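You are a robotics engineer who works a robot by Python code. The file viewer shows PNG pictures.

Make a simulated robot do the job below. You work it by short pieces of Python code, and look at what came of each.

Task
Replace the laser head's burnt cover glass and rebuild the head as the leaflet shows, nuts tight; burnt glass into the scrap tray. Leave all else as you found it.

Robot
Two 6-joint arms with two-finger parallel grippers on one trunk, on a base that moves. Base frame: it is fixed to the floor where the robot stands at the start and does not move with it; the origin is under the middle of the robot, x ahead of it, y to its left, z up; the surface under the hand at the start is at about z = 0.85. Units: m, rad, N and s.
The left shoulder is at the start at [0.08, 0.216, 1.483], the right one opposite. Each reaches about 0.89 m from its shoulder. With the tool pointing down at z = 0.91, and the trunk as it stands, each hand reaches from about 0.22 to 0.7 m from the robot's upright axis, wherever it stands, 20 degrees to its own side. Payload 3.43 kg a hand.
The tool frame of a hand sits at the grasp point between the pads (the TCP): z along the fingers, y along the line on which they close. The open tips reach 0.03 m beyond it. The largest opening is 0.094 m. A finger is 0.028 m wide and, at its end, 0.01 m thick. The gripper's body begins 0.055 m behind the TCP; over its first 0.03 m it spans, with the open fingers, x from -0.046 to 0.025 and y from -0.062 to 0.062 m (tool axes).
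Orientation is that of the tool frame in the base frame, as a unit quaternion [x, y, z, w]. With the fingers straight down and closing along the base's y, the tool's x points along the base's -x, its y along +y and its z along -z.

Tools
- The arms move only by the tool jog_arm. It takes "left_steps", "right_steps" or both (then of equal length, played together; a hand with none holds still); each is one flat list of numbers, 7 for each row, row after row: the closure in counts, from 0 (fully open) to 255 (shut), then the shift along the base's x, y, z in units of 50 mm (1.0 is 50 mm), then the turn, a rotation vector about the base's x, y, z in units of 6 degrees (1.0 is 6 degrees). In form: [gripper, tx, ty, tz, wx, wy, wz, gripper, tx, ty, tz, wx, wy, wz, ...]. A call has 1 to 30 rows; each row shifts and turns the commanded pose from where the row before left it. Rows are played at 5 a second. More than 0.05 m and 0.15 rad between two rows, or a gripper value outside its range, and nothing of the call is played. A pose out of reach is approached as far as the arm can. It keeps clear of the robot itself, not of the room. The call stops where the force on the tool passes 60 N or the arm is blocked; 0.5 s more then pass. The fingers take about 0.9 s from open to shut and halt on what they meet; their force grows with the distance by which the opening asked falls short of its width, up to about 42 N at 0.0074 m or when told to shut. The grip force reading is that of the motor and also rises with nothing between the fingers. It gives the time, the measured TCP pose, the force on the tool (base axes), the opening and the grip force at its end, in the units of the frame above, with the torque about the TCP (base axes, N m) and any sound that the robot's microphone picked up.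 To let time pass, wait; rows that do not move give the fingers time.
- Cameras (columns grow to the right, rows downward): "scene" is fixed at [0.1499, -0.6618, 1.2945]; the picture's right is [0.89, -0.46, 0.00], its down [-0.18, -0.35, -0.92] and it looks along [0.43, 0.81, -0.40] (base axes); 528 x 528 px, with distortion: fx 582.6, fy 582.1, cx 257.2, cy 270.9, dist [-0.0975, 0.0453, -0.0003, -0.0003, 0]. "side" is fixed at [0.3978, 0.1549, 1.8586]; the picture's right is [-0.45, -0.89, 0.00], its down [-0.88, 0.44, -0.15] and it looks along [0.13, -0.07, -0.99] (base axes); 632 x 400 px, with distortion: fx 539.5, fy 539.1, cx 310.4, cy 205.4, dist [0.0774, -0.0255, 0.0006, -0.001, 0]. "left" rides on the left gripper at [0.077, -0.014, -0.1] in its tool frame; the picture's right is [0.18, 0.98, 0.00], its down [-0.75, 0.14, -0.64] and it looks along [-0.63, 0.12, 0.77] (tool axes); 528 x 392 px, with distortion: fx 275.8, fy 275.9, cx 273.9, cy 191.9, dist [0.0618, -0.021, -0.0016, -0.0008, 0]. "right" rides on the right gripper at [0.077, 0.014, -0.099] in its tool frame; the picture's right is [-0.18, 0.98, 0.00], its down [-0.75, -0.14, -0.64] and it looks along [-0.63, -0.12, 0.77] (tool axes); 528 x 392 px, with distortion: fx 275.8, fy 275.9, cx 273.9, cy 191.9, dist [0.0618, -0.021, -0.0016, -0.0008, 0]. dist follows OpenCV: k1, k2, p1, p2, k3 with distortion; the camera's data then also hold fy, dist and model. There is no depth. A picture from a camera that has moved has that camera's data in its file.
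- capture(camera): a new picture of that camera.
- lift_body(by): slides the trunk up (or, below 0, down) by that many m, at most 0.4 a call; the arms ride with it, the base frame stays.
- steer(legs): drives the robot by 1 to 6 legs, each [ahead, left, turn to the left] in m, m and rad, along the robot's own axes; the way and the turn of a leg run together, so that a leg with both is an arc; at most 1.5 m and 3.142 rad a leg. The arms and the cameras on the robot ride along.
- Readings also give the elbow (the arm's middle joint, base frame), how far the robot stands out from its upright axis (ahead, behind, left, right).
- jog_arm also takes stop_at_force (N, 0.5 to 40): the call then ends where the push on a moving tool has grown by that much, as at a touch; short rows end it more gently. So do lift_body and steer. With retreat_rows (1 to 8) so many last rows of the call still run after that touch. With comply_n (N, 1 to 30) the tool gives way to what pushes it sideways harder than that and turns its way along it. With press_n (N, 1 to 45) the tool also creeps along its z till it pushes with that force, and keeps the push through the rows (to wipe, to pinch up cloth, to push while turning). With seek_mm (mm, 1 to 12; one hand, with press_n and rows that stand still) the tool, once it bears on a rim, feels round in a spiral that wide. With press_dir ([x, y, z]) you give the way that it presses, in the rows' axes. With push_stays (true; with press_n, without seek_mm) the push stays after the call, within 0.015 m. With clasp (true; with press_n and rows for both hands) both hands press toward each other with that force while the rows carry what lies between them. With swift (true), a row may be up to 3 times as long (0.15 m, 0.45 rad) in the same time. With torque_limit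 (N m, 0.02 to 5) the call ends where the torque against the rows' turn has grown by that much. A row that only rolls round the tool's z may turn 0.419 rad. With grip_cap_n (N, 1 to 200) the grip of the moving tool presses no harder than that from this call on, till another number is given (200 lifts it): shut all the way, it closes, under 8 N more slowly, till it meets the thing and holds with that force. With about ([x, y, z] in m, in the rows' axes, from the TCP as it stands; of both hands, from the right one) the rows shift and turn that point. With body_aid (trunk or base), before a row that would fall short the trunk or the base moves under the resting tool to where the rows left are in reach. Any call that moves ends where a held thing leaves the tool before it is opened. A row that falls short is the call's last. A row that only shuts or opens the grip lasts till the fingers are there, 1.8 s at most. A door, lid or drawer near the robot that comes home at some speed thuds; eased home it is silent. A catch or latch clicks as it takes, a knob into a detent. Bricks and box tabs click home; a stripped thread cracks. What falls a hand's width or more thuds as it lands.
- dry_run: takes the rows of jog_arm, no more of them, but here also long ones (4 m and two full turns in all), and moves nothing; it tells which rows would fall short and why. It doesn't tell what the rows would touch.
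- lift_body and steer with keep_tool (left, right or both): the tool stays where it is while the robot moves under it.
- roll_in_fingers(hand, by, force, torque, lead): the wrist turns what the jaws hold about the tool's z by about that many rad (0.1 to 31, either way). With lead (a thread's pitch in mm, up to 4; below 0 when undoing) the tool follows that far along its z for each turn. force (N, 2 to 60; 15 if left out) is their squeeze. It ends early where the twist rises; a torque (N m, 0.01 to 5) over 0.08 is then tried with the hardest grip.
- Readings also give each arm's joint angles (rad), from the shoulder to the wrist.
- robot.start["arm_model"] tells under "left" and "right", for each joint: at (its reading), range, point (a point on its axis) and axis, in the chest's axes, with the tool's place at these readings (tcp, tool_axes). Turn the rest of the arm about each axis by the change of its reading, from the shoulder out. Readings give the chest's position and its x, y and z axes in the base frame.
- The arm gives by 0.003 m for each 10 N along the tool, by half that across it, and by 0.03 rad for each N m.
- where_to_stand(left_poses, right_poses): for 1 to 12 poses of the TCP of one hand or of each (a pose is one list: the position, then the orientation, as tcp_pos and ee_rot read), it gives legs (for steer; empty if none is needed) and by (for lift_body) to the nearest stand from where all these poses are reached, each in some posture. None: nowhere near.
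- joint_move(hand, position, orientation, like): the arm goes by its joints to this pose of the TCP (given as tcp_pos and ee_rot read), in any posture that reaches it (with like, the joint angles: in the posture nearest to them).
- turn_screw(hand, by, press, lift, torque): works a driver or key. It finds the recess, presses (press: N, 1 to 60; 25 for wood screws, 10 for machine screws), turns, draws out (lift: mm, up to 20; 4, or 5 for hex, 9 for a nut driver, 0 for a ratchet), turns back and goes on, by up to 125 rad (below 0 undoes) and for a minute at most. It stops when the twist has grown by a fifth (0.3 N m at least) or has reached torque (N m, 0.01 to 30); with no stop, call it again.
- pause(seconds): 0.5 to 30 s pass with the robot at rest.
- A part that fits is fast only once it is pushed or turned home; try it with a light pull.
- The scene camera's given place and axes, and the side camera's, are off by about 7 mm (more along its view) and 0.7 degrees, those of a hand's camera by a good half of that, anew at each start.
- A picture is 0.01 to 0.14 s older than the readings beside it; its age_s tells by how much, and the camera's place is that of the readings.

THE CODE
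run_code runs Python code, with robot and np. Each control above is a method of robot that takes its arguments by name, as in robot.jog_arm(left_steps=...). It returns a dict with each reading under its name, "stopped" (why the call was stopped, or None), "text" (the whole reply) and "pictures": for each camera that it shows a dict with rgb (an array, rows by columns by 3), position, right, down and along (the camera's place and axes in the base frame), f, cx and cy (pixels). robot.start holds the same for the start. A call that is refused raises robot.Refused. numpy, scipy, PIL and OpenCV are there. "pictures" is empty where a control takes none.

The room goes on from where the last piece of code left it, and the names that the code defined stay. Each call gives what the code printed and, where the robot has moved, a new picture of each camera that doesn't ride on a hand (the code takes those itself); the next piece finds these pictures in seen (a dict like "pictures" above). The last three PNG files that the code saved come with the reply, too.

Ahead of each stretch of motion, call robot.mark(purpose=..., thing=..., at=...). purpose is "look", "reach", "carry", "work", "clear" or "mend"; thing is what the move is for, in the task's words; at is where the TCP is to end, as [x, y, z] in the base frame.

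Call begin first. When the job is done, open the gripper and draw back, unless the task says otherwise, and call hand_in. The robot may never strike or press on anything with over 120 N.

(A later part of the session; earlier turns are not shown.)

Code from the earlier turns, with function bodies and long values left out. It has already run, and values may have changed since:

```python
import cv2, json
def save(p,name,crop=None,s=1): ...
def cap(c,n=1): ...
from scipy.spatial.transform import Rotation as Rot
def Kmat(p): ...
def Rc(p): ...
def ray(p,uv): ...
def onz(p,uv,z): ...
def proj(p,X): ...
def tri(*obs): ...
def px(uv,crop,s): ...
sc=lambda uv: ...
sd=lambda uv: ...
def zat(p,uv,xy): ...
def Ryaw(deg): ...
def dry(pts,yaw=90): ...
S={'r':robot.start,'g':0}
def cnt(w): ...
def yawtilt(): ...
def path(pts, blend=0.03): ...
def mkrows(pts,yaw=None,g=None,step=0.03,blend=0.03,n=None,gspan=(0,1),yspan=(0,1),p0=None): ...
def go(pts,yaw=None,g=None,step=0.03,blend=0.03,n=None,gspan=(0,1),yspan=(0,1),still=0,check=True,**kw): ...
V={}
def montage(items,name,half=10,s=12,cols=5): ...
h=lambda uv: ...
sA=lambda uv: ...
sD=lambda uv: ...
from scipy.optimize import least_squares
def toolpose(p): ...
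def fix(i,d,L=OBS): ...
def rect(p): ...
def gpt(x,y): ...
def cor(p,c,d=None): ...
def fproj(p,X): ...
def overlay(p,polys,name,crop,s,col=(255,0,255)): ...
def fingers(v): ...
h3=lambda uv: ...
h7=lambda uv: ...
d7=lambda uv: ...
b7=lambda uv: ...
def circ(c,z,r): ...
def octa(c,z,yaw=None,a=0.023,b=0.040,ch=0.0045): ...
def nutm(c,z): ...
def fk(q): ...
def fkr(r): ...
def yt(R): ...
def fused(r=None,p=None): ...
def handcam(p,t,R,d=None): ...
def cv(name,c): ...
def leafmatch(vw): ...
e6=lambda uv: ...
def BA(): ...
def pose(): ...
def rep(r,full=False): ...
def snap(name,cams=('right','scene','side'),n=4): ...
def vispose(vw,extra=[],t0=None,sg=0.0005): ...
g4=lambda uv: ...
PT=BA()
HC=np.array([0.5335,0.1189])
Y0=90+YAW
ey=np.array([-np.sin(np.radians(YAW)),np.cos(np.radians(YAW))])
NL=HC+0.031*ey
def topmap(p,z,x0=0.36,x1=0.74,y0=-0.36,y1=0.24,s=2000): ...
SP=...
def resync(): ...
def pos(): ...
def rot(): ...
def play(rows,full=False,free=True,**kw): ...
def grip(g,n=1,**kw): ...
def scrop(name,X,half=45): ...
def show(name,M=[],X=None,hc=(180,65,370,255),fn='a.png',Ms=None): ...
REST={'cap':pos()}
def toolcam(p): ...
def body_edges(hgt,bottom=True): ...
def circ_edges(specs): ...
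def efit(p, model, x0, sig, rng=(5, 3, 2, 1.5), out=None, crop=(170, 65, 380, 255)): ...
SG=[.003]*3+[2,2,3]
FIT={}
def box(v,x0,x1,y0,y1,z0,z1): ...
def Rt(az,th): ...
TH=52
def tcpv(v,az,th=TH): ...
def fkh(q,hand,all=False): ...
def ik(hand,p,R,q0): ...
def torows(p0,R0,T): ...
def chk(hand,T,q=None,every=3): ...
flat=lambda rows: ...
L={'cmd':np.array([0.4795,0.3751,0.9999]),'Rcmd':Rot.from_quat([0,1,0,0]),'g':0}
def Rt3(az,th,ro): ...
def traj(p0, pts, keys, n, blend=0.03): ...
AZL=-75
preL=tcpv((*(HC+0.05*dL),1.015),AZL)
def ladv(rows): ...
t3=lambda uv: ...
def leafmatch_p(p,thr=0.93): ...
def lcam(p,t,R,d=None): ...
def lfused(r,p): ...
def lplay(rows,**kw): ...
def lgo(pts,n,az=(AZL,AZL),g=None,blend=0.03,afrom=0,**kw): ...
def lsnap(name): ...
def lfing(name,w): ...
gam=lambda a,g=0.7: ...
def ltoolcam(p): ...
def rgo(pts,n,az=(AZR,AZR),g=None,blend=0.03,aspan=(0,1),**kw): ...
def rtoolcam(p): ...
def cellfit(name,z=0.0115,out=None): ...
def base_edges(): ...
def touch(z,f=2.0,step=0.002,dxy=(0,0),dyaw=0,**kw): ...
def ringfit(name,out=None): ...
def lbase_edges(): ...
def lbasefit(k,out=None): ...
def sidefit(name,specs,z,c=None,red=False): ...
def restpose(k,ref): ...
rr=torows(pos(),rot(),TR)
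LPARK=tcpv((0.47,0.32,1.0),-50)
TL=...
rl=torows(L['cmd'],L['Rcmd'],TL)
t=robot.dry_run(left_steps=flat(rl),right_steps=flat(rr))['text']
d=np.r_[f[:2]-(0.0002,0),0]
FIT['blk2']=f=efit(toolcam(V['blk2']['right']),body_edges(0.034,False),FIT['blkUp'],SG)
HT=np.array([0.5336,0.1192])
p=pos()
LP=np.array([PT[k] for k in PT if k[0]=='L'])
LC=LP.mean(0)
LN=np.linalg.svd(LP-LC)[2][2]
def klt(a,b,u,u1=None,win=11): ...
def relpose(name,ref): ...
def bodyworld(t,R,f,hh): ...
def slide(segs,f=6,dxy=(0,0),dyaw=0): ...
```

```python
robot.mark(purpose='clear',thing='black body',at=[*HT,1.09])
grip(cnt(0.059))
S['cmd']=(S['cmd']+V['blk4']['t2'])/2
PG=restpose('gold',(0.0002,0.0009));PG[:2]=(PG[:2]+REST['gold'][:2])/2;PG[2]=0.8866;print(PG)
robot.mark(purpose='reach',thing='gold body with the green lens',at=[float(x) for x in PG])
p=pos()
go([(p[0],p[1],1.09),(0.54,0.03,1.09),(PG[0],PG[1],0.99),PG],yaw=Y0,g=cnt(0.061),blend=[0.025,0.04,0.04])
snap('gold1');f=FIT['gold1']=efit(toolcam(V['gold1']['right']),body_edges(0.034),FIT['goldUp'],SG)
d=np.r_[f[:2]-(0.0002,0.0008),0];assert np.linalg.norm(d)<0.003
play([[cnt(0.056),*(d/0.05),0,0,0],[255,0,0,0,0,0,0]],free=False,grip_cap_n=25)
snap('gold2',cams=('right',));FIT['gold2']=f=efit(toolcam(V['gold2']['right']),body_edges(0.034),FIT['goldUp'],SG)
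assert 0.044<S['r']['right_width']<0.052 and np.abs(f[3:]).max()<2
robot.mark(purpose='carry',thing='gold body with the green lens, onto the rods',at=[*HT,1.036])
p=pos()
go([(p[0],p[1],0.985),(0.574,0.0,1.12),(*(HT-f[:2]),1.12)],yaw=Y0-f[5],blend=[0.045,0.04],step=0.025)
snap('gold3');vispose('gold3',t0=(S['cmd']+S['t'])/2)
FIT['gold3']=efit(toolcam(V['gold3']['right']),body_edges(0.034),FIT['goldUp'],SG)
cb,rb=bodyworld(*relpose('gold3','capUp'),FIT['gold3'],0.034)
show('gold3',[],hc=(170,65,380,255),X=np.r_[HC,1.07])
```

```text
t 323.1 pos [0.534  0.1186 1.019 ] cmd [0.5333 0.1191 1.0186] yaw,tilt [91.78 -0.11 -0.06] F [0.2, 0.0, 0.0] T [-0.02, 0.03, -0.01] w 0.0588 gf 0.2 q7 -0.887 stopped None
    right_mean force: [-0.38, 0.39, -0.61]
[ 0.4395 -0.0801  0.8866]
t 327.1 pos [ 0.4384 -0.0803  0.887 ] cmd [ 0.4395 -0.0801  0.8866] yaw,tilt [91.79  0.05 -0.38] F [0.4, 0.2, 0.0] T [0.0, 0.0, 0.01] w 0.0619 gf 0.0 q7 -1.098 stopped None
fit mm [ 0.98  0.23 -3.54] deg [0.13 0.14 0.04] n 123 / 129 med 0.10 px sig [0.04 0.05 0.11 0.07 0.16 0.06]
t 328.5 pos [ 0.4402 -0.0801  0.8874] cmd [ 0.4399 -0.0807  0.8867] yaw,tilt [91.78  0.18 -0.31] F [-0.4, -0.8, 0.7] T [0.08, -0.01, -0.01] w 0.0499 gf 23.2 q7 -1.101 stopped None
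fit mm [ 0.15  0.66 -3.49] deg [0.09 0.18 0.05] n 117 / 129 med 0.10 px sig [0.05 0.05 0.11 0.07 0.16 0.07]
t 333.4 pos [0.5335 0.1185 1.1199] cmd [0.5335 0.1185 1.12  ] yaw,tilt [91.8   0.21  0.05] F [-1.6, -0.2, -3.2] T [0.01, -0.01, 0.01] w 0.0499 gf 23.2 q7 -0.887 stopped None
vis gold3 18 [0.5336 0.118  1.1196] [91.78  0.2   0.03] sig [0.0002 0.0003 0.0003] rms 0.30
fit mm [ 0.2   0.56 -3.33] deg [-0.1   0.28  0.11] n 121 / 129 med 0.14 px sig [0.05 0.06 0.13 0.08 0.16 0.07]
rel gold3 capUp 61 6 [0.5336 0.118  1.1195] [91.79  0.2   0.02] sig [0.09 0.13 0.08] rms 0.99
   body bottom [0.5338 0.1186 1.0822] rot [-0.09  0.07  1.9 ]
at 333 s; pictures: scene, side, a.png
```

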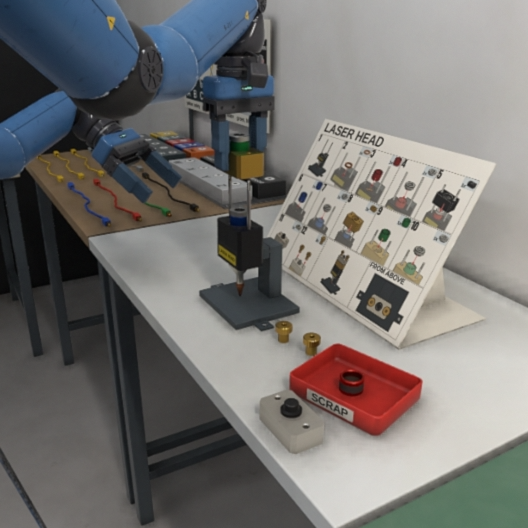

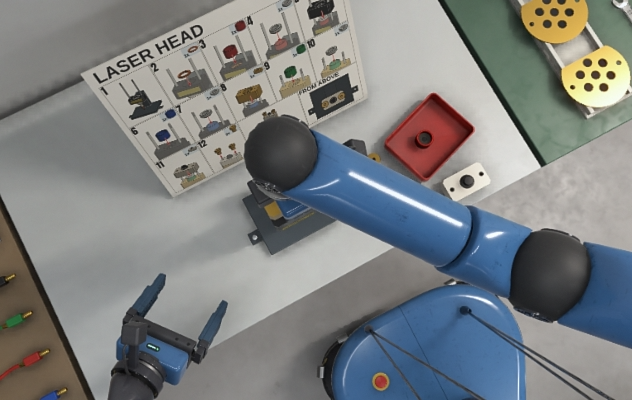

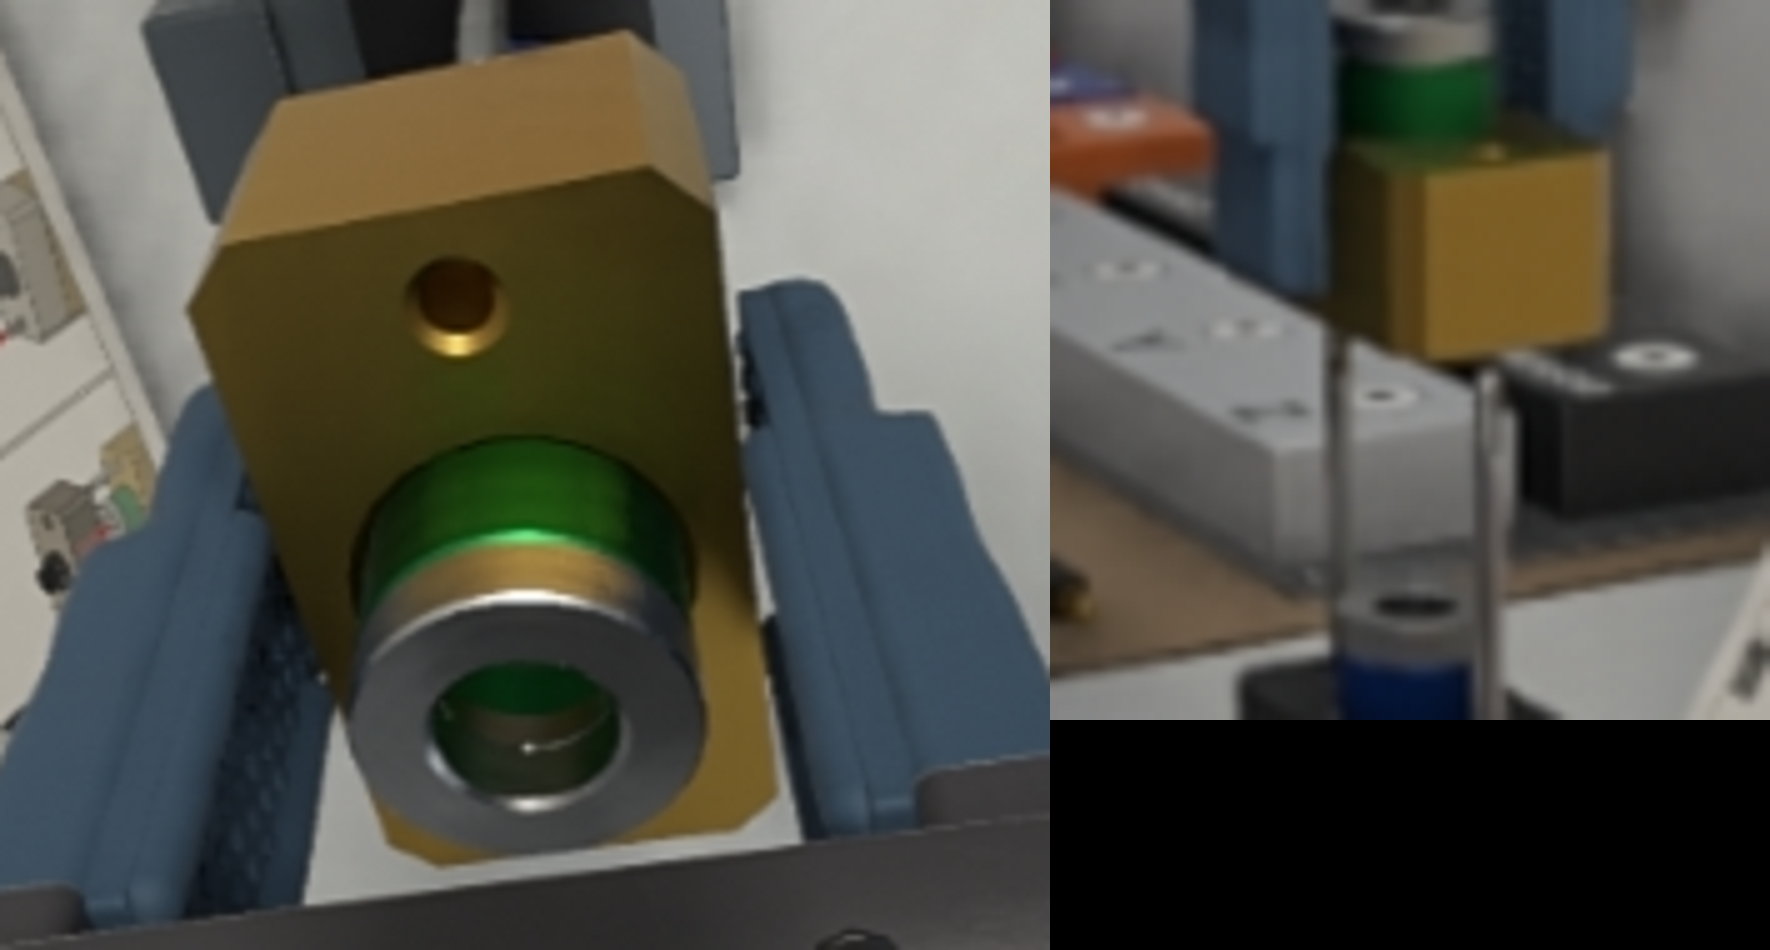

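```python
TG=np.array([0.5335,0.1191])
slide([(1.108,0.002),(1.062,0.01),(1.053,0.0025),(1.042,0.004),(1.032,0.0018)],f=6,dxy=TG-cb[:2])
snap('gold4');vispose('gold4');FIT['gold4']=efit(toolcam(V['gold4']['right']),body_edges(0.034),FIT['goldUp'],SG);bodyworld(V['gold4']['t2'],V['gold4']['R2'],FIT['gold4'],0.034)
show('gold4',[],hc=(170,65,380,255))
save(gam(np.hstack([overlay(V[k]['scene'],[],None,(205,170,280,280),8) for k in('goldG','gold4')]),0.6),'c.png')
```

```text
t 339.2 pos [0.5337 0.1189 1.0403] cmd [0.5332 0.1191 1.032 ] yaw,tilt [92.22  0.02  0.14] F [0.1, 0.2, -0.3] T [0.08, 0.0, 0.01] w 0.046 gf 25.7 q7 -0.894 stopped stopped in row 22 (right hand): the force on the tool changed by as much as was asked; the commanded pose now lies on the row's line, as far along as the tool got
    stopped in row 22 (right hand): the force on the tool changed by as much as was asked; the commanded pose now lies on the row's line, as far along as the tool got
vis gold4 13 [0.5333 0.1187 1.0404] [92.22  0.01  0.15] sig [0.0002 0.0002 0.0003] rms 0.35
fit mm [ 0.15  0.37 -6.98] deg [-0.64 -0.02 -0.01] n 122 / 129 med 0.10 px sig [0.04 0.06 0.13 0.08 0.15 0.07]
   body bottom [0.5335 0.1188 0.9994] rot [-0.48 -0.05  2.21]
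at 339 s; pictures: scene, side, a.png, c.png
```

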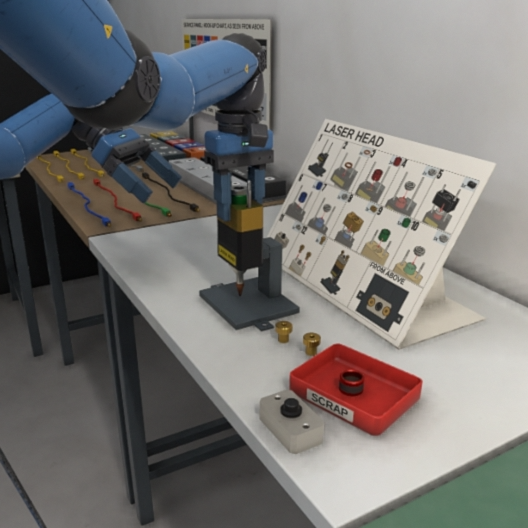

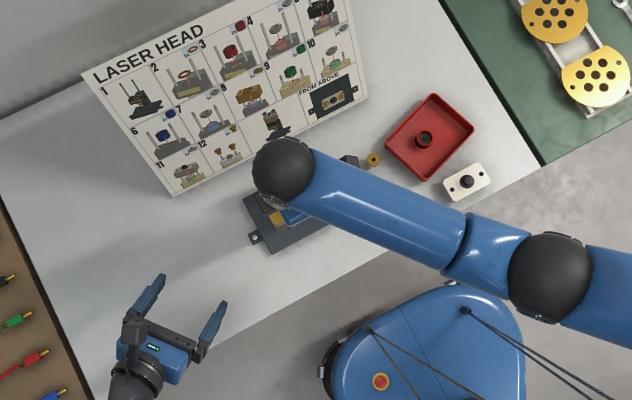

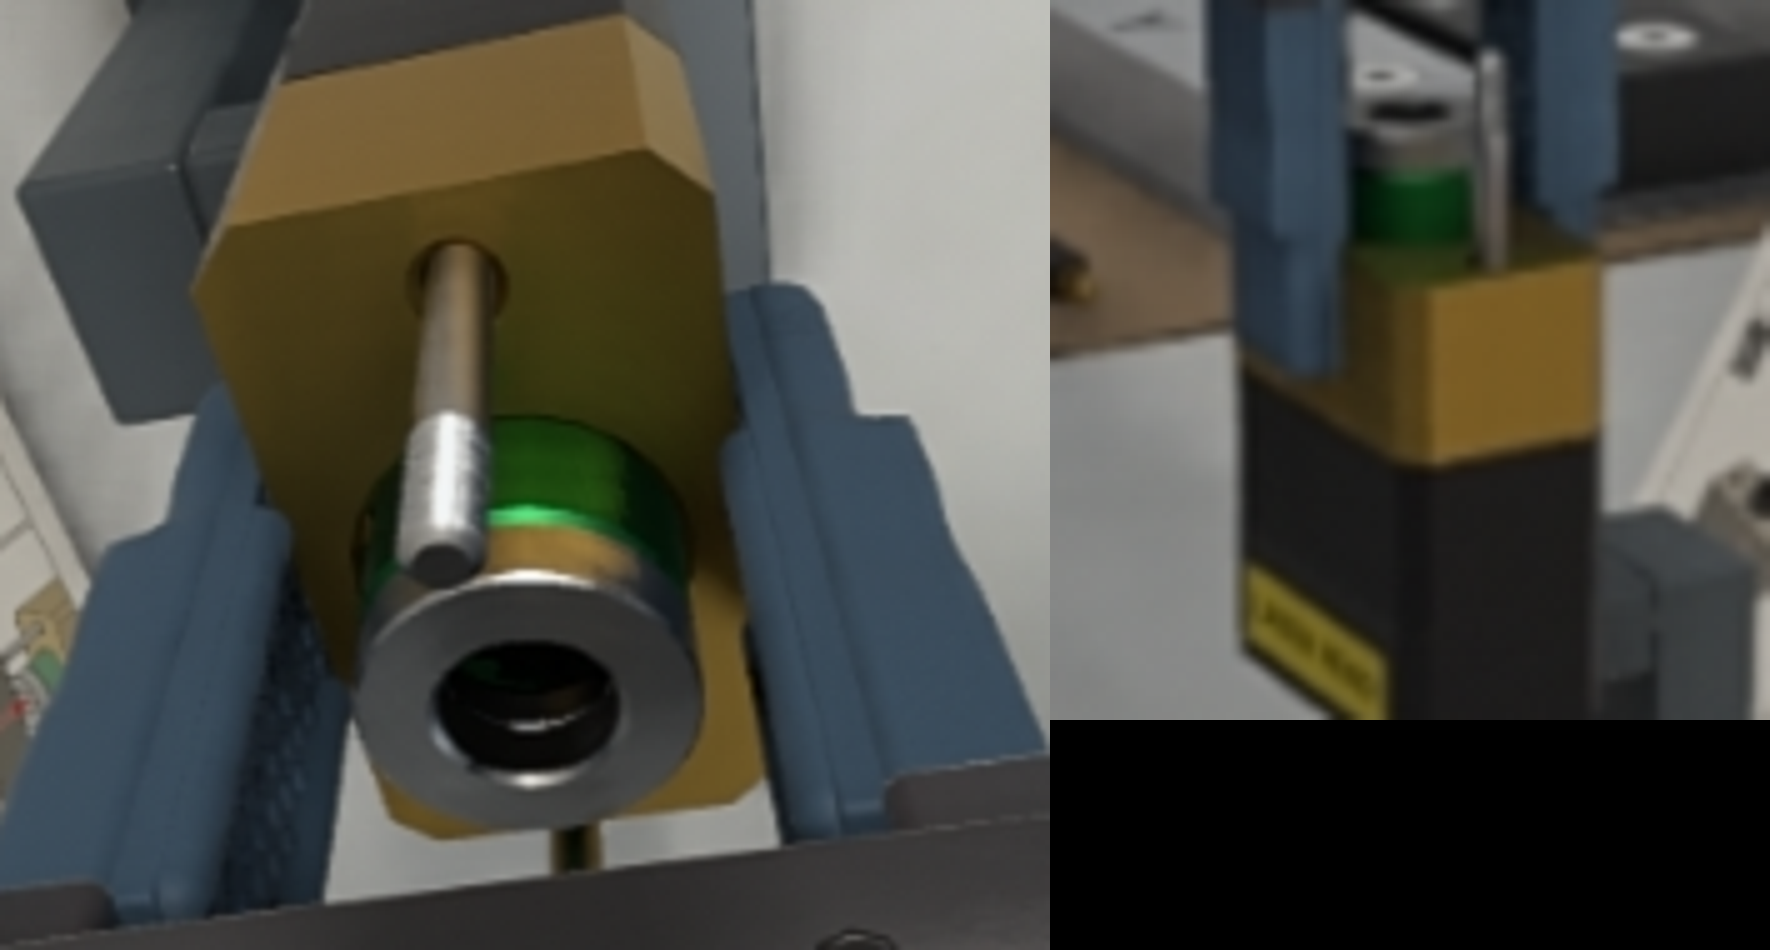

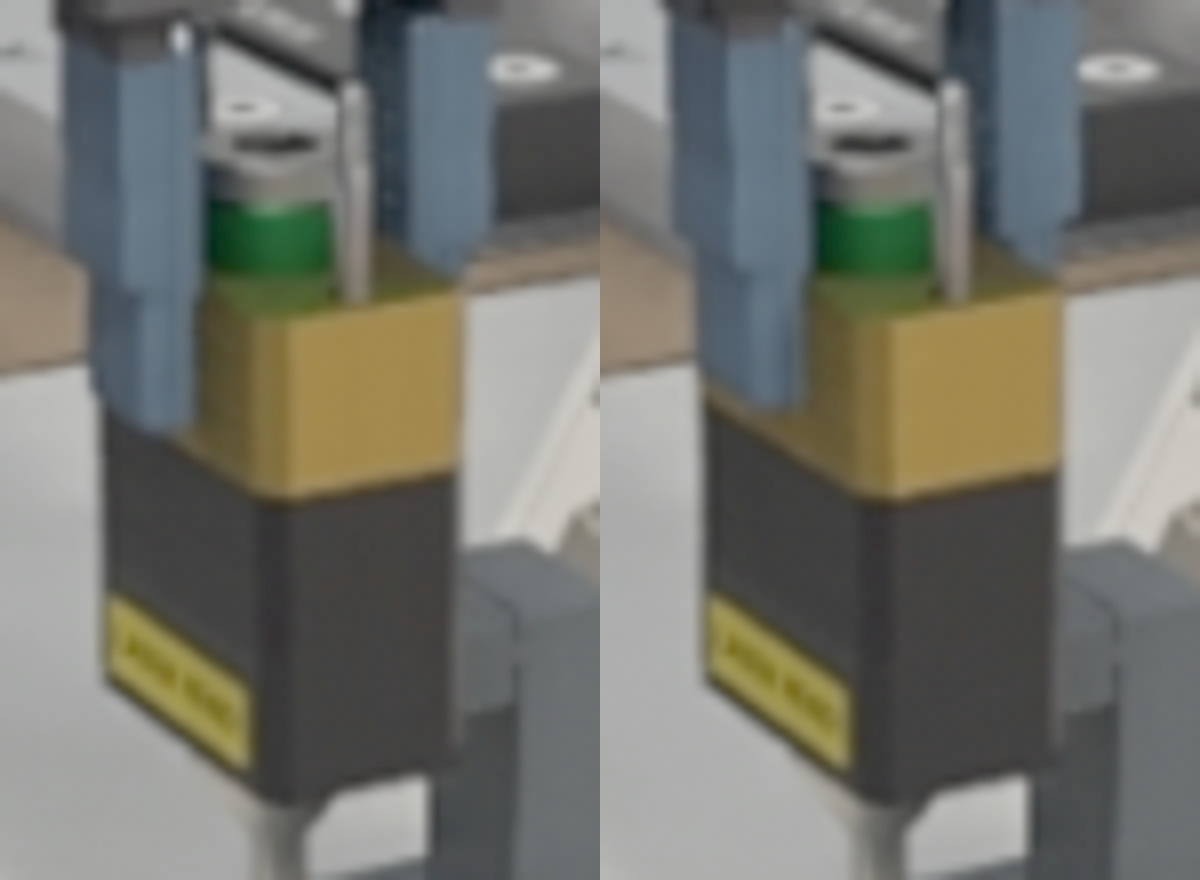

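```python
robot.mark(purpose='clear',thing='gold body',at=[*HT,1.10])
grip(cnt(0.059))
snap('gold5',cams=('right',));efit(toolcam(V['gold5']['right']),body_edges(0.034),FIT['gold4'],SG)
PC=restpose('cap',(0.0002,-0.0003));PC[2]=0.8865;print(PC)
robot.mark(purpose='reach',thing='top cap',at=[float(x) for x in PC])
p=pos()
go([(p[0],p[1],1.10),(0.545,0.04,1.10),(PC[0],PC[1],0.97),PC],yaw=Y0,g=cnt(0.058),blend=[0.025,0.05,0.045])
snap('cap1');f=FIT['cap1']=efit(toolcam(V['cap1']['right']),body_edges(0.027),FIT['capUp'],SG)
sidefit('cap1',[(0.016,0,-100,130)],1.054);sidefit('capT',[(0.016,0,-100,130)],1.054)
d=np.r_[f[:2]-(0.0002,-0.0003),0];assert np.linalg.norm(d)<0.003
play([[cnt(0.053),*(d/0.05),0,0,0],[255,0,0,0,0,0,0]],free=False,grip_cap_n=25)
snap('cap2',cams=('right',));FIT['cap2']=f=efit(toolcam(V['cap2']['right']),body_edges(0.027),FIT['capUp'],SG)
assert 0.044<S['r']['right_width']<0.052 and np.abs(f[3:]).max()<2
robot.mark(purpose='carry',thing='top cap, onto the rods',at=[*HT,1.069])
p=pos()
go([(p[0],p[1],0.97),(0.575,0.0,1.12),(*(HT-f[:2]),1.12)],yaw=Y0-f[5],blend=[0.045,0.04])
snap('cap3');vispose('cap3',t0=(S['cmd']+S['t'])/2)
FIT['cap3']=efit(toolcam(V['cap3']['right']),body_edges(0.027),FIT['cap2'],SG)
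cb,rb=bodyworld(*relpose('cap3','capUp'),FIT['cap3'],0.027)
show('cap3',[],hc=(170,65,380,255),X=np.r_[HC,1.07])
```

```text
t 340.0 pos [0.5323 0.1182 1.0397] cmd [0.5332 0.1191 1.0403] yaw,tilt [92.26  0.04  0.15] F [-0.5, -0.1, 0.2] T [0.01, -0.03, 0.01] w 0.0588 gf 0.0 q7 -0.894 stopped None
    right_mean force: [0.14, 0.44, -0.49]
fit mm [ 1.08  0.51 -6.65] deg [-0.55  0.14 -0.05] n 127 / 129 med 0.11 px sig [0.04 0.05 0.12 0.07 0.15 0.06]
[ 0.4469 -0.1959  0.8865]
t 344.7 pos [ 0.4471 -0.1963  0.8861] cmd [ 0.4469 -0.1959  0.8865] yaw,tilt [92.28  0.08  0.16] F [0.5, -0.3, 0.3] T [0.0, -0.02, 0.0] w 0.0588 gf 0.1 q7 -1.398 stopped None
fit mm [ -0.22   0.25 -10.87] deg [-0.16 -0.05 -0.39] n 85 / 125 med 0.11 px sig [0.05 0.07 0.16 0.1  0.25 0.09]
side cap1 fit mm [ 532.71  119.17 1054.  ] deg [ 0.  0. -0.] n 46 / 46 med 0.10 px sig [0.14 0.16 0.01 0.01 0.01 0.01]
side capT fit mm [ 533.33  118.89 1054.  ] deg [ 0.  0. -0.] n 46 / 46 med 0.10 px sig [0.14 0.14 0.01 0.01 0.01 0.01]
t 345.9 pos [ 0.4461 -0.1958  0.8859] cmd [ 0.4465 -0.1955  0.8864] yaw,tilt [92.24  0.01  0.15] F [-0.4, 0.6, -0.3] T [0.02, -0.01, 0.0] w 0.0457 gf 25.0 q7 -1.396 stopped None
fit mm [ 0.15 -0.36 -9.98] deg [-0.21  0.08 -0.4 ] n 86 / 125 med 0.11 px sig [0.05 0.06 0.16 0.1  0.25 0.1 ]
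t 350.6 pos [0.5341 0.1196 1.1203] cmd [0.5334 0.1196 1.12  ] yaw,tilt [92.19  0.03  0.13] F [0.3, -1.0, -1.2] T [0.02, 0.0, 0.01] w 0.0457 gf 25.3 q7 -0.892 stopped None
vis cap3 17 [0.5338 0.1195 1.1203] [92.2   0.03  0.12] sig [0.0003 0.0003 0.0003] rms 0.18
fit mm [  0.19  -0.28 -10.16] deg [-0.16  0.27 -0.34] n 97 / 125 med 0.09 px sig [0.05 0.05 0.11 0.08 0.2  0.08]
rel cap3 capUp 62 6 [0.5338 0.1192 1.1202] [92.26  0.03  0.18] sig [0.07 0.11 0.08] rms 1.89
   body bottom [0.5339 0.1189 1.0831] rot [0.01 0.23 1.92]
at 351 s; pictures: scene, side, a.png
```

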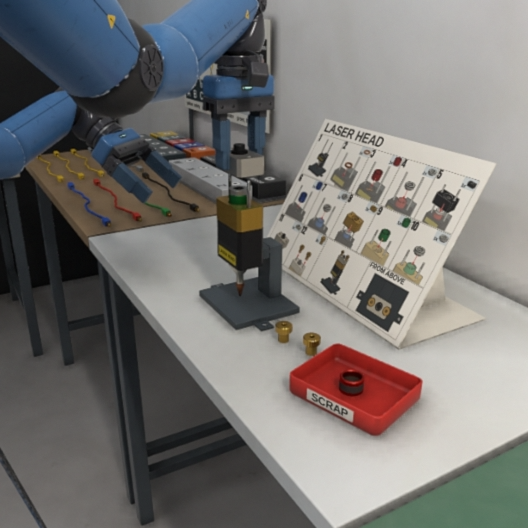

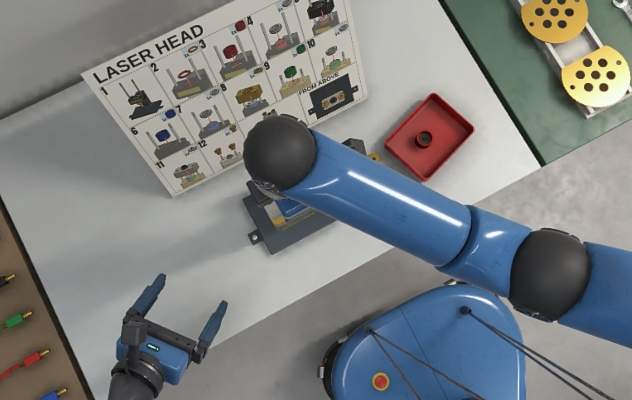

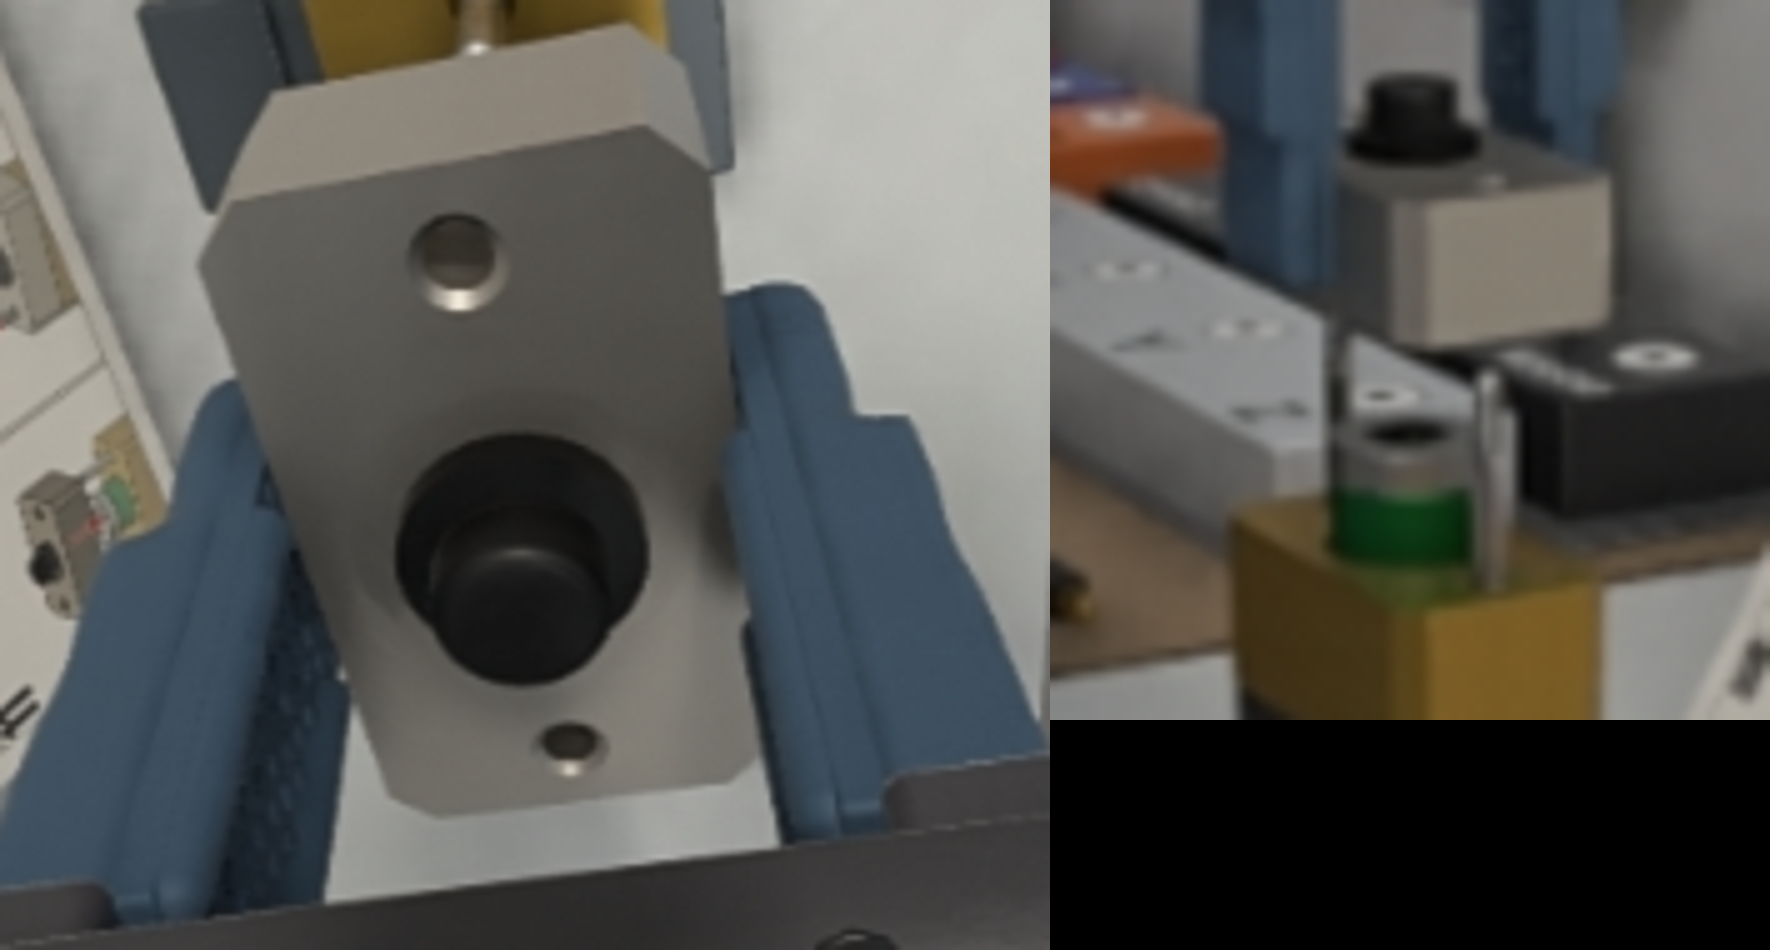

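```python
slide([(1.108,0.0025),(1.095,0.005),(1.086,0.0025),(1.075,0.004),(1.065,0.0018)],f=6,dxy=TG-[0.0001,0]-cb[:2])
snap('cap4');vispose('cap4');FIT['cap4']=efit(toolcam(V['cap4']['right']),body_edges(0.027),FIT['cap3'],SG);bodyworld(V['cap4']['t2'],V['cap4']['R2'],FIT['cap4'],0.027)
show('cap4',[],hc=(170,65,380,255))
save(gam(np.hstack([overlay(V[k]['scene'],[],None,(205,165,280,275),8) for k in('capG','cap4')]),0.7),'c.png')
def nutfit(name,z=-0.0205,out=None,x0=(0,0),zs=0.0003):
    print('nut',name,end=' ');return efit(toolcam(V[name]['right']),circ_edges([(0.0123,-0.0003,35,150),(0.008,-0.027,225,310)]),[*x0,z,0,0,0],[.003,.003,zs,2,0.3,.01],rng=(4,3,2,1.5),out=out,crop=(215,105,335,205))
o=[]
for k in('J','K','O','P','L','E'): FIT['n'+k]=nutfit(k,z=(0.8775 if k in 'JKOP' else 1.088)-V[k].get('t2',V[k]['t'])[2],out=o)
save(np.vstack([np.hstack(o[:3]),np.hstack(o[3:])]),'b.png')
for k in('nutR','nutL'): sidefit('capT',[(0.0125,0,-90,90),(0.0035,0,0,360)],0.8775,c=SP[k])
```

```text
t 355.2 pos [0.534  0.1205 1.0708] cmd [0.5331 0.1198 1.065 ] yaw,tilt [92.23  0.04  0.14] F [0.5, 1.2, -1.7] T [-0.01, -0.01, 0.02] w 0.0457 gf 25.0 q7 -0.892 stopped stopped in row 21 (right hand): the force on the tool changed by as much as was asked; the commanded pose now lies on the row's line, as far along as the tool got
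    stopped in row 21 (right hand): the force on the tool changed by as much as was asked; the commanded pose now lies on the row's line, as far along as the tool got
vis cap4 14 [0.5334 0.1198 1.0702] [92.22 -0.02  0.12] sig [0.0003 0.0003 0.0003] rms 0.48
fit mm [  0.17  -0.21 -10.23] deg [-0.05  0.06 -0.32] n 99 / 125 med 0.08 px sig [0.05 0.05 0.12 0.08 0.21 0.08]
   body bottom [0.5335 0.1196 1.033 ] rot [0.07 0.08 1.9 ]
nut J fit mm [  0.26  -1.52 -20.61] deg [ 0.33 -0.05 -0.  ] n 39 / 40 med 0.11 px sig [0.14 0.24 0.21 0.47 0.21 0.01]
nut K fit mm [  0.66   0.46 -21.75] deg [-1.55  0.04 -0.  ] n 40 / 40 med 0.09 px sig [0.11 0.23 0.21 0.45 0.2  0.01]
nut O fit mm [ -0.17  -0.2  -19.89] deg [-1.58 -0.14  0.  ] n 38 / 40 med 0.15 px sig [0.14 0.25 0.21 0.53 0.23 0.01]
nut P fit mm [ -0.31  -0.42 -19.48] deg [-1.87  0.01 -0.  ] n 40 / 40 med 0.11 px sig [0.12 0.24 0.21 0.49 0.2  0.01]
nut L fit mm [  0.58   0.41 -21.41] deg [-1.08 -0.06  0.  ] n 40 / 40 med 0.13 px sig [0.13 0.23 0.21 0.5  0.21 0.01]
nut E fit mm [  0.71   3.16 -20.95] deg [-7.65  0.   -0.  ] n 37 / 40 med 0.19 px sig [0.19 0.28 0.21 0.77 0.21 0.01]
side capT fit mm [560.29 -60.96 877.5 ] deg [0. 0. 0.] n 106 / 108 med 0.25 px sig [0.15 0.15 0.01 0.01 0.01 0.01]
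side capT fit mm [542.24 -12.05 877.5 ] deg [0. 0. 0.] n 108 / 108 med 0.10 px sig [0.12 0.12 0.01 0.01 0.01 0.01]
at 355 s; pictures: scene, side, a.png, c.png, b.png
```

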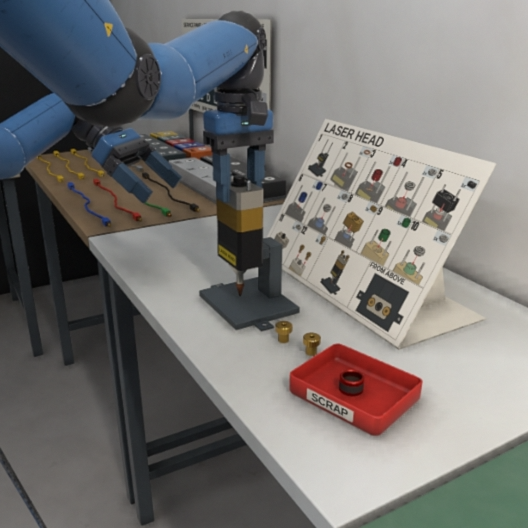

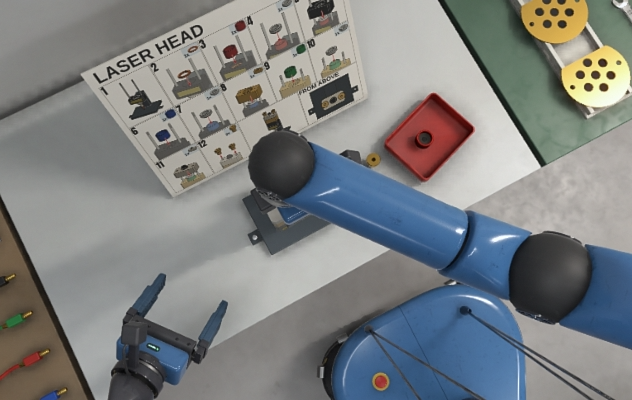

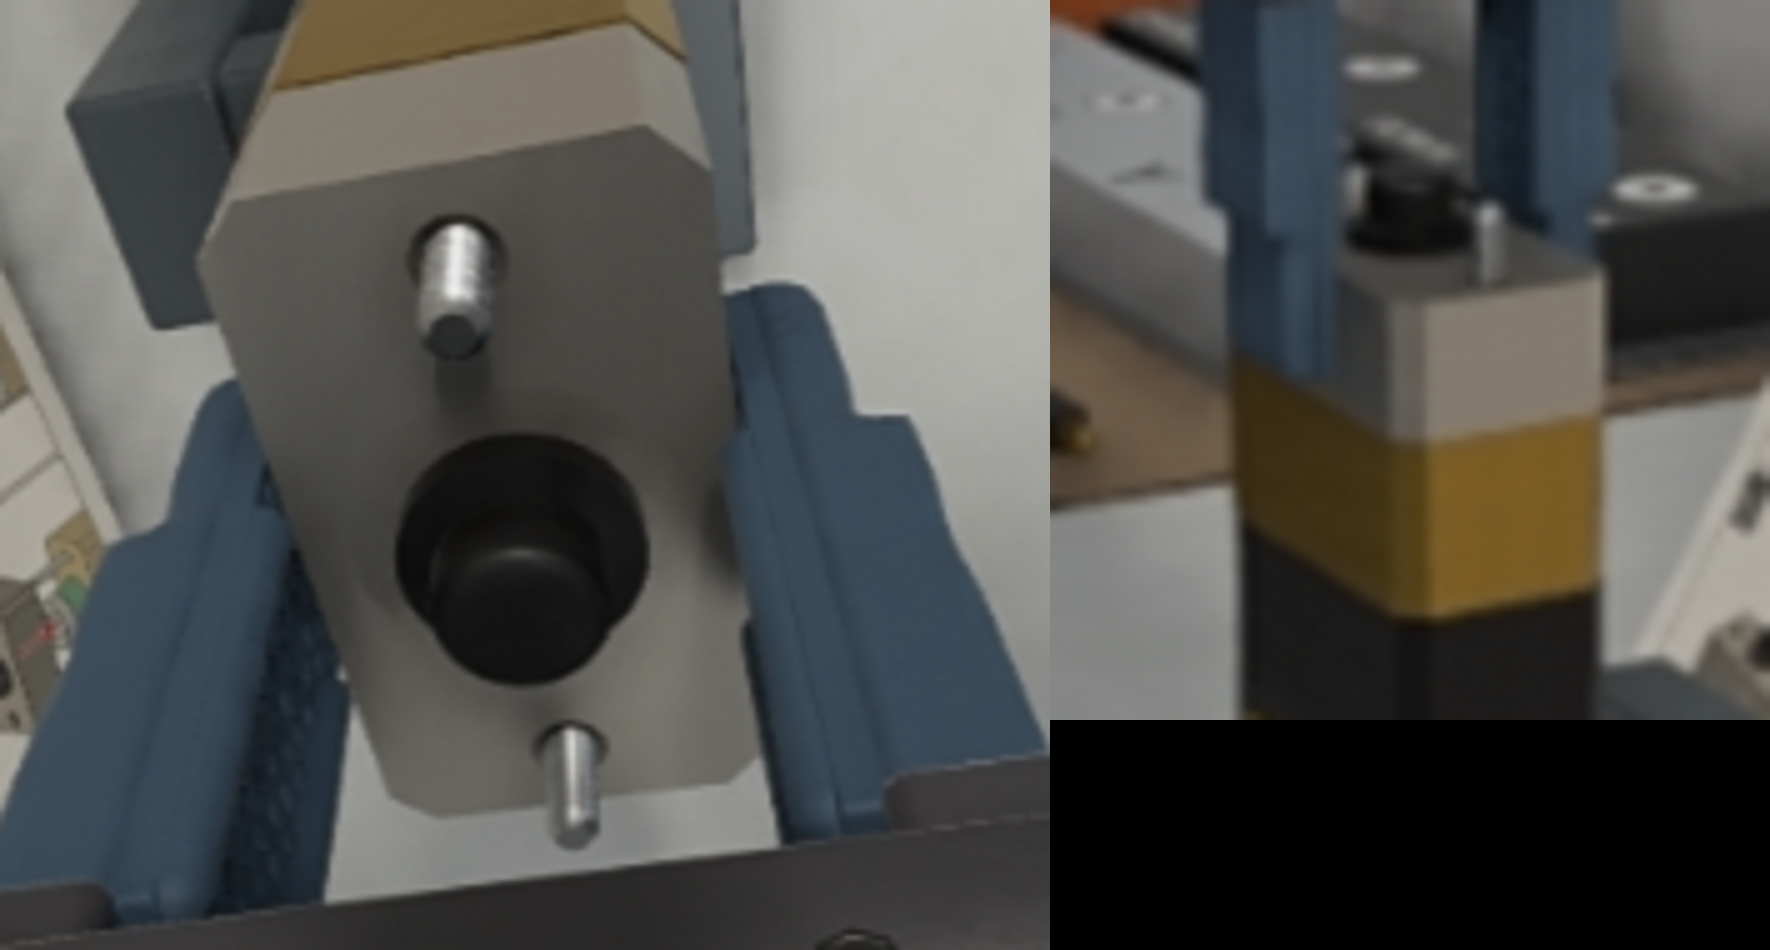

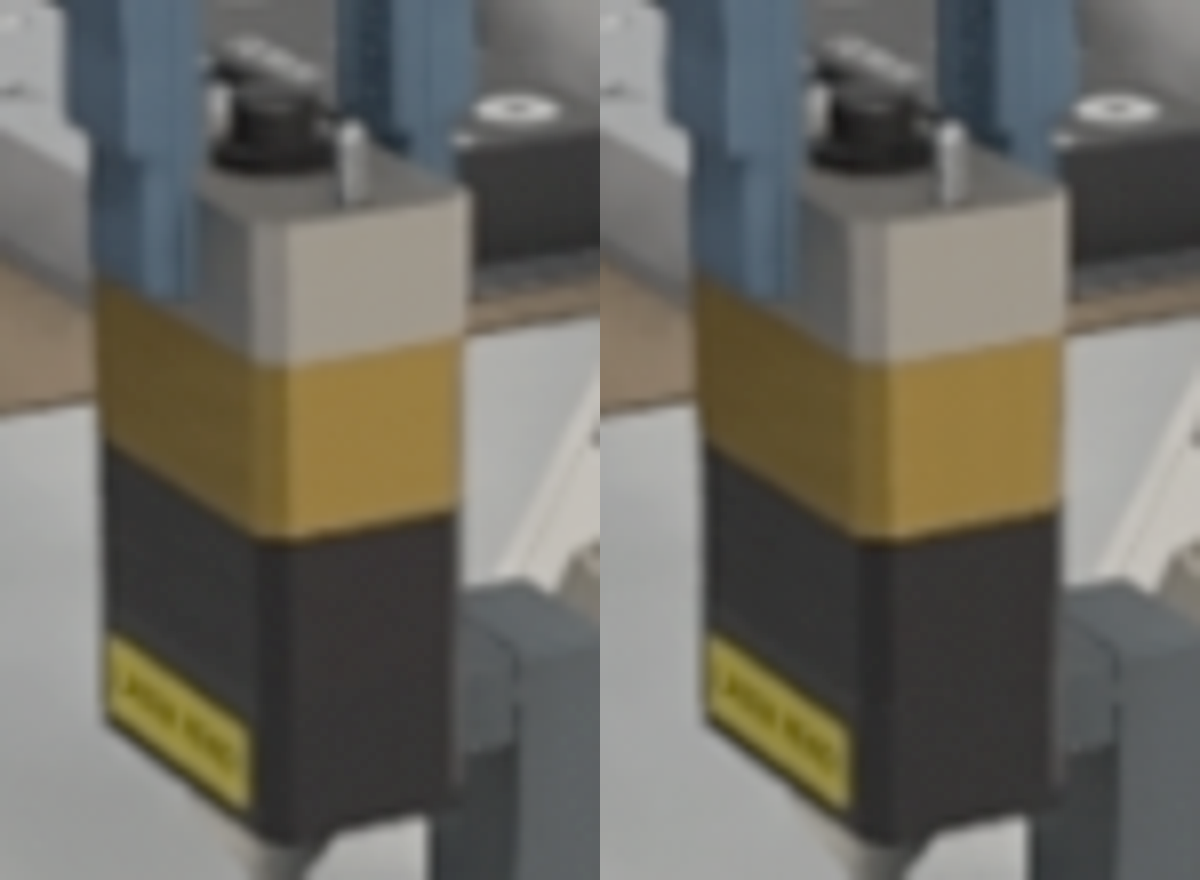

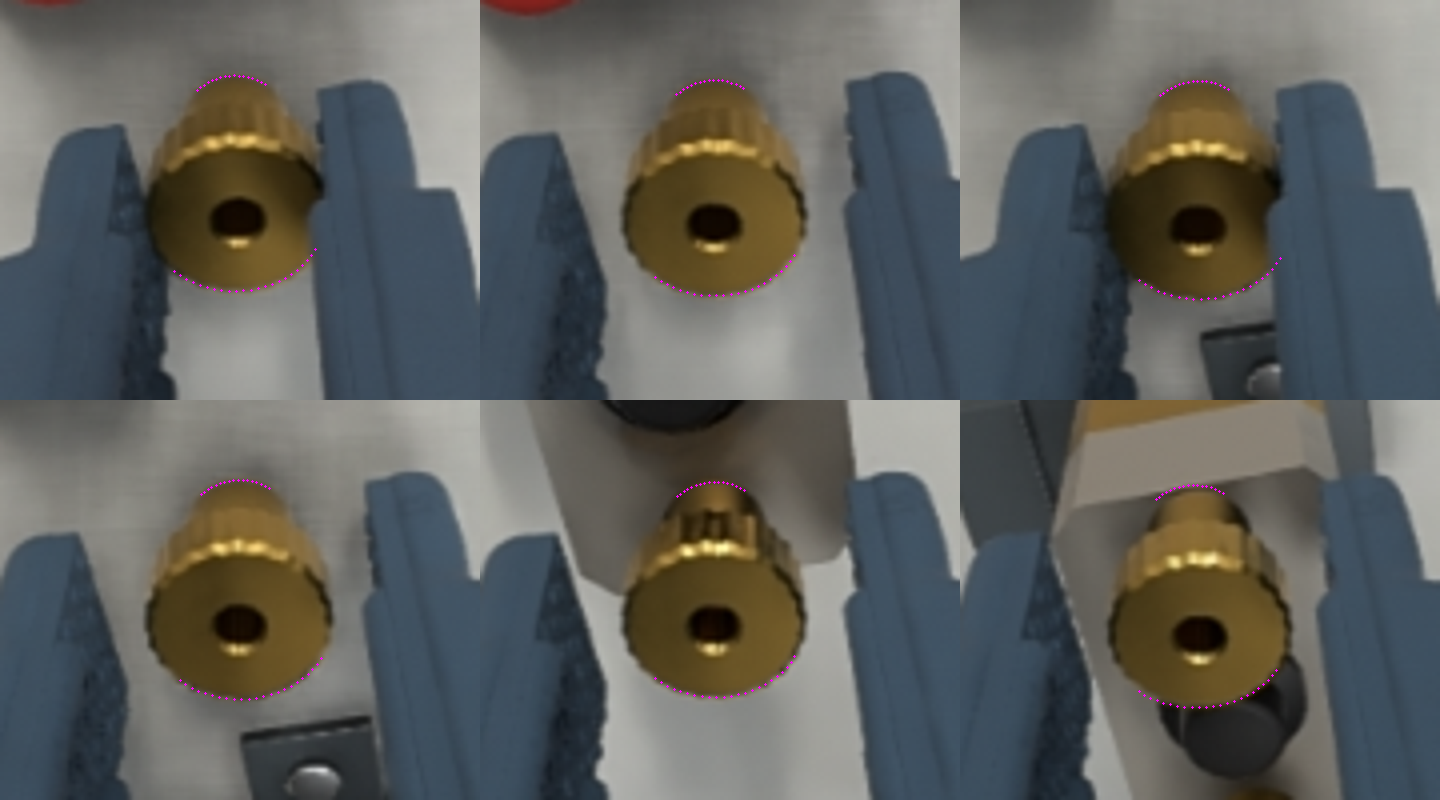

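```python
def nutfit(name,z=-0.0205,out=None,x0=(0,0),zs=0.0002):
    print('nut',name,end=' ');return efit(toolcam(V[name]['right']),circ_edges([(0.0123,-0.0003,40,135),(0.008,-0.0279,225,310)]),[*x0,z,0,0,0],[.003,.003,zs,1,0.3,.01],rng=(4,3,2,1.5),out=out,crop=(215,105,335,205))
robot.mark(purpose='clear',thing='top cap',at=[*HT,1.11])
grip(cnt(0.058))
PN=np.array([0.5426,-0.012,0.8975])
robot.mark(purpose='reach',thing='left nut',at=[float(x) for x in PN])
p=pos()
go([(p[0],p[1],1.108),(0.545,0.055,1.108),(PN[0],PN[1],1.02),PN],yaw=Y0,g=cnt(0.038),gspan=(0.35,0.8),blend=[0.02,0.04,0.05])
def picknut(tag):
    snap(tag+'1',cams=('right',));z=0.8775-(S['t'][2]+S['cmd'][2])/2;f=nutfit(tag+'1',z)
    d=np.r_[f[:2]-(0.0001,0),0];assert np.linalg.norm(d)<0.003
    play([[cnt(0.032),*(d/0.05),0,0,0],[255,0,0,0,0,0,0]],free=False,grip_cap_n=20)
    snap(tag+'2',cams=('right',));z=(z+0.8775-S['t'][2])/2;f=nutfit(tag+'2',z);assert 0.022<S['r']['right_width']<0.028;return f
f=picknut('nl')
NLT=TG+0.031*ey;NRT=TG-0.031*ey
robot.mark(purpose='carry',thing='left nut, onto its rod',at=[*NLT,1.111])
p=pos()
go([(p[0],p[1],1.01),(0.575,0.03,1.13),(*(NLT-f[:2]),1.138),(*(NLT-f[:2]),1.127)],yaw=Y0,blend=[0.05,0.05,0.008])
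snap('nl3');vispose('nl3',t0=(S['cmd']+S['t'])/2)
def capedges_far():
    o=octa(np.zeros(2),0,yaw=0,ch=0.005);Ps=[];Ts=[]
    for i in range(8):
        a,b=o[i],o[i+1];L_=np.linalg.norm(b-a)
        for t in np.linspace(.1,.9,max(3,int(L_/0.0015))): Ps.append(a+t*(b-a));Ts.append((b-a)/L_)
    return np.array(Ps),np.array(Ts)
o=[];f3=nutfit('nl3',f[2],o);cb,rb=bodyworld(V['nl3']['t2'],V['nl3']['R2'],f3,0.028);bodyworld(V['nl3']['t2'],V['nl3']['R2'],f,0.028);print('target',NLT)
show('nl3',[circ(NRT,1.0745,0.002),circ(NLT,1.0745,0.002),circ(NLT,1.060,0.0045),octa(TG,1.06,ch=0.005)],hc=(180,0,370,220),X=np.r_[NL,1.08],Ms=[circ(NLT,cb[2],0.008)])
save(o[0],'b.png',s=2)
```

```text
t 356.0 pos [0.5326 0.1209 1.0694] cmd [0.5331 0.1198 1.0708] yaw,tilt [92.26  0.06  0.12] F [1.2, 0.4, 0.1] T [-0.02, -0.05, 0.0] w 0.0579 gf 0.1 q7 -0.89 stopped None
    right_mean force: [0.19, 0.02, -0.02]
t 359.6 pos [ 0.5428 -0.0118  0.8968] cmd [ 0.5426 -0.012   0.8975] yaw,tilt [92.28  0.12  0.29] F [1.0, 0.5, 0.2] T [0.01, 0.0, 0.03] w 0.0386 gf 0.2 q7 -1.093 stopped None
nut nl1 fit mm [ -1.17  -1.11 -19.56] deg [-0.17 -1.65 -0.  ] n 36 / 36 med 0.08 px sig [0.13 0.17 0.14 0.35 0.28 0.01]
t 362.2 pos [ 0.5414 -0.0133  0.8962] cmd [ 0.5414 -0.0131  0.8973] yaw,tilt [91.88 -0.07  0.24] F [-1.4, 0.2, 0.2] T [0.02, 0.01, 0.0] w 0.0251 gf 20.0 q7 -1.089 stopped None
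nut nl2 fit mm [ -0.16   0.28 -19.11] deg [-0.48 -0.14  0.  ] n 36 / 36 med 0.10 px sig [0.13 0.17 0.14 0.38 0.23 0.01]
t 365.8 pos [0.5323 0.1492 1.126 ] cmd [0.5326 0.1498 1.127 ] yaw,tilt [91.85 -0.03  0.11] F [0.8, -0.8, -0.9] T [0.0, 0.02, 0.03] w 0.0251 gf 20.7 q7 -0.848 stopped None
vis nl3 13 [0.5322 0.1493 1.1262] [91.87 -0.05  0.07] sig [0.0003 0.0003 0.0003] rms 0.21
nut nl3 fit mm [ -0.04   0.06 -19.13] deg [ 0.35 -0.11 -0.  ] n 35 / 36 med 0.10 px sig [0.14 0.17 0.14 0.38 0.22 0.01]
   body bottom [0.5322 0.1496 1.0791] rot [ 0.43 -0.06  1.87]
   body bottom [0.5321 0.1494 1.0791] rot [-0.4  -0.1   1.87]
target [0.5325 0.1501]
at 366 s; pictures: scene, side, a.png, b.png
```

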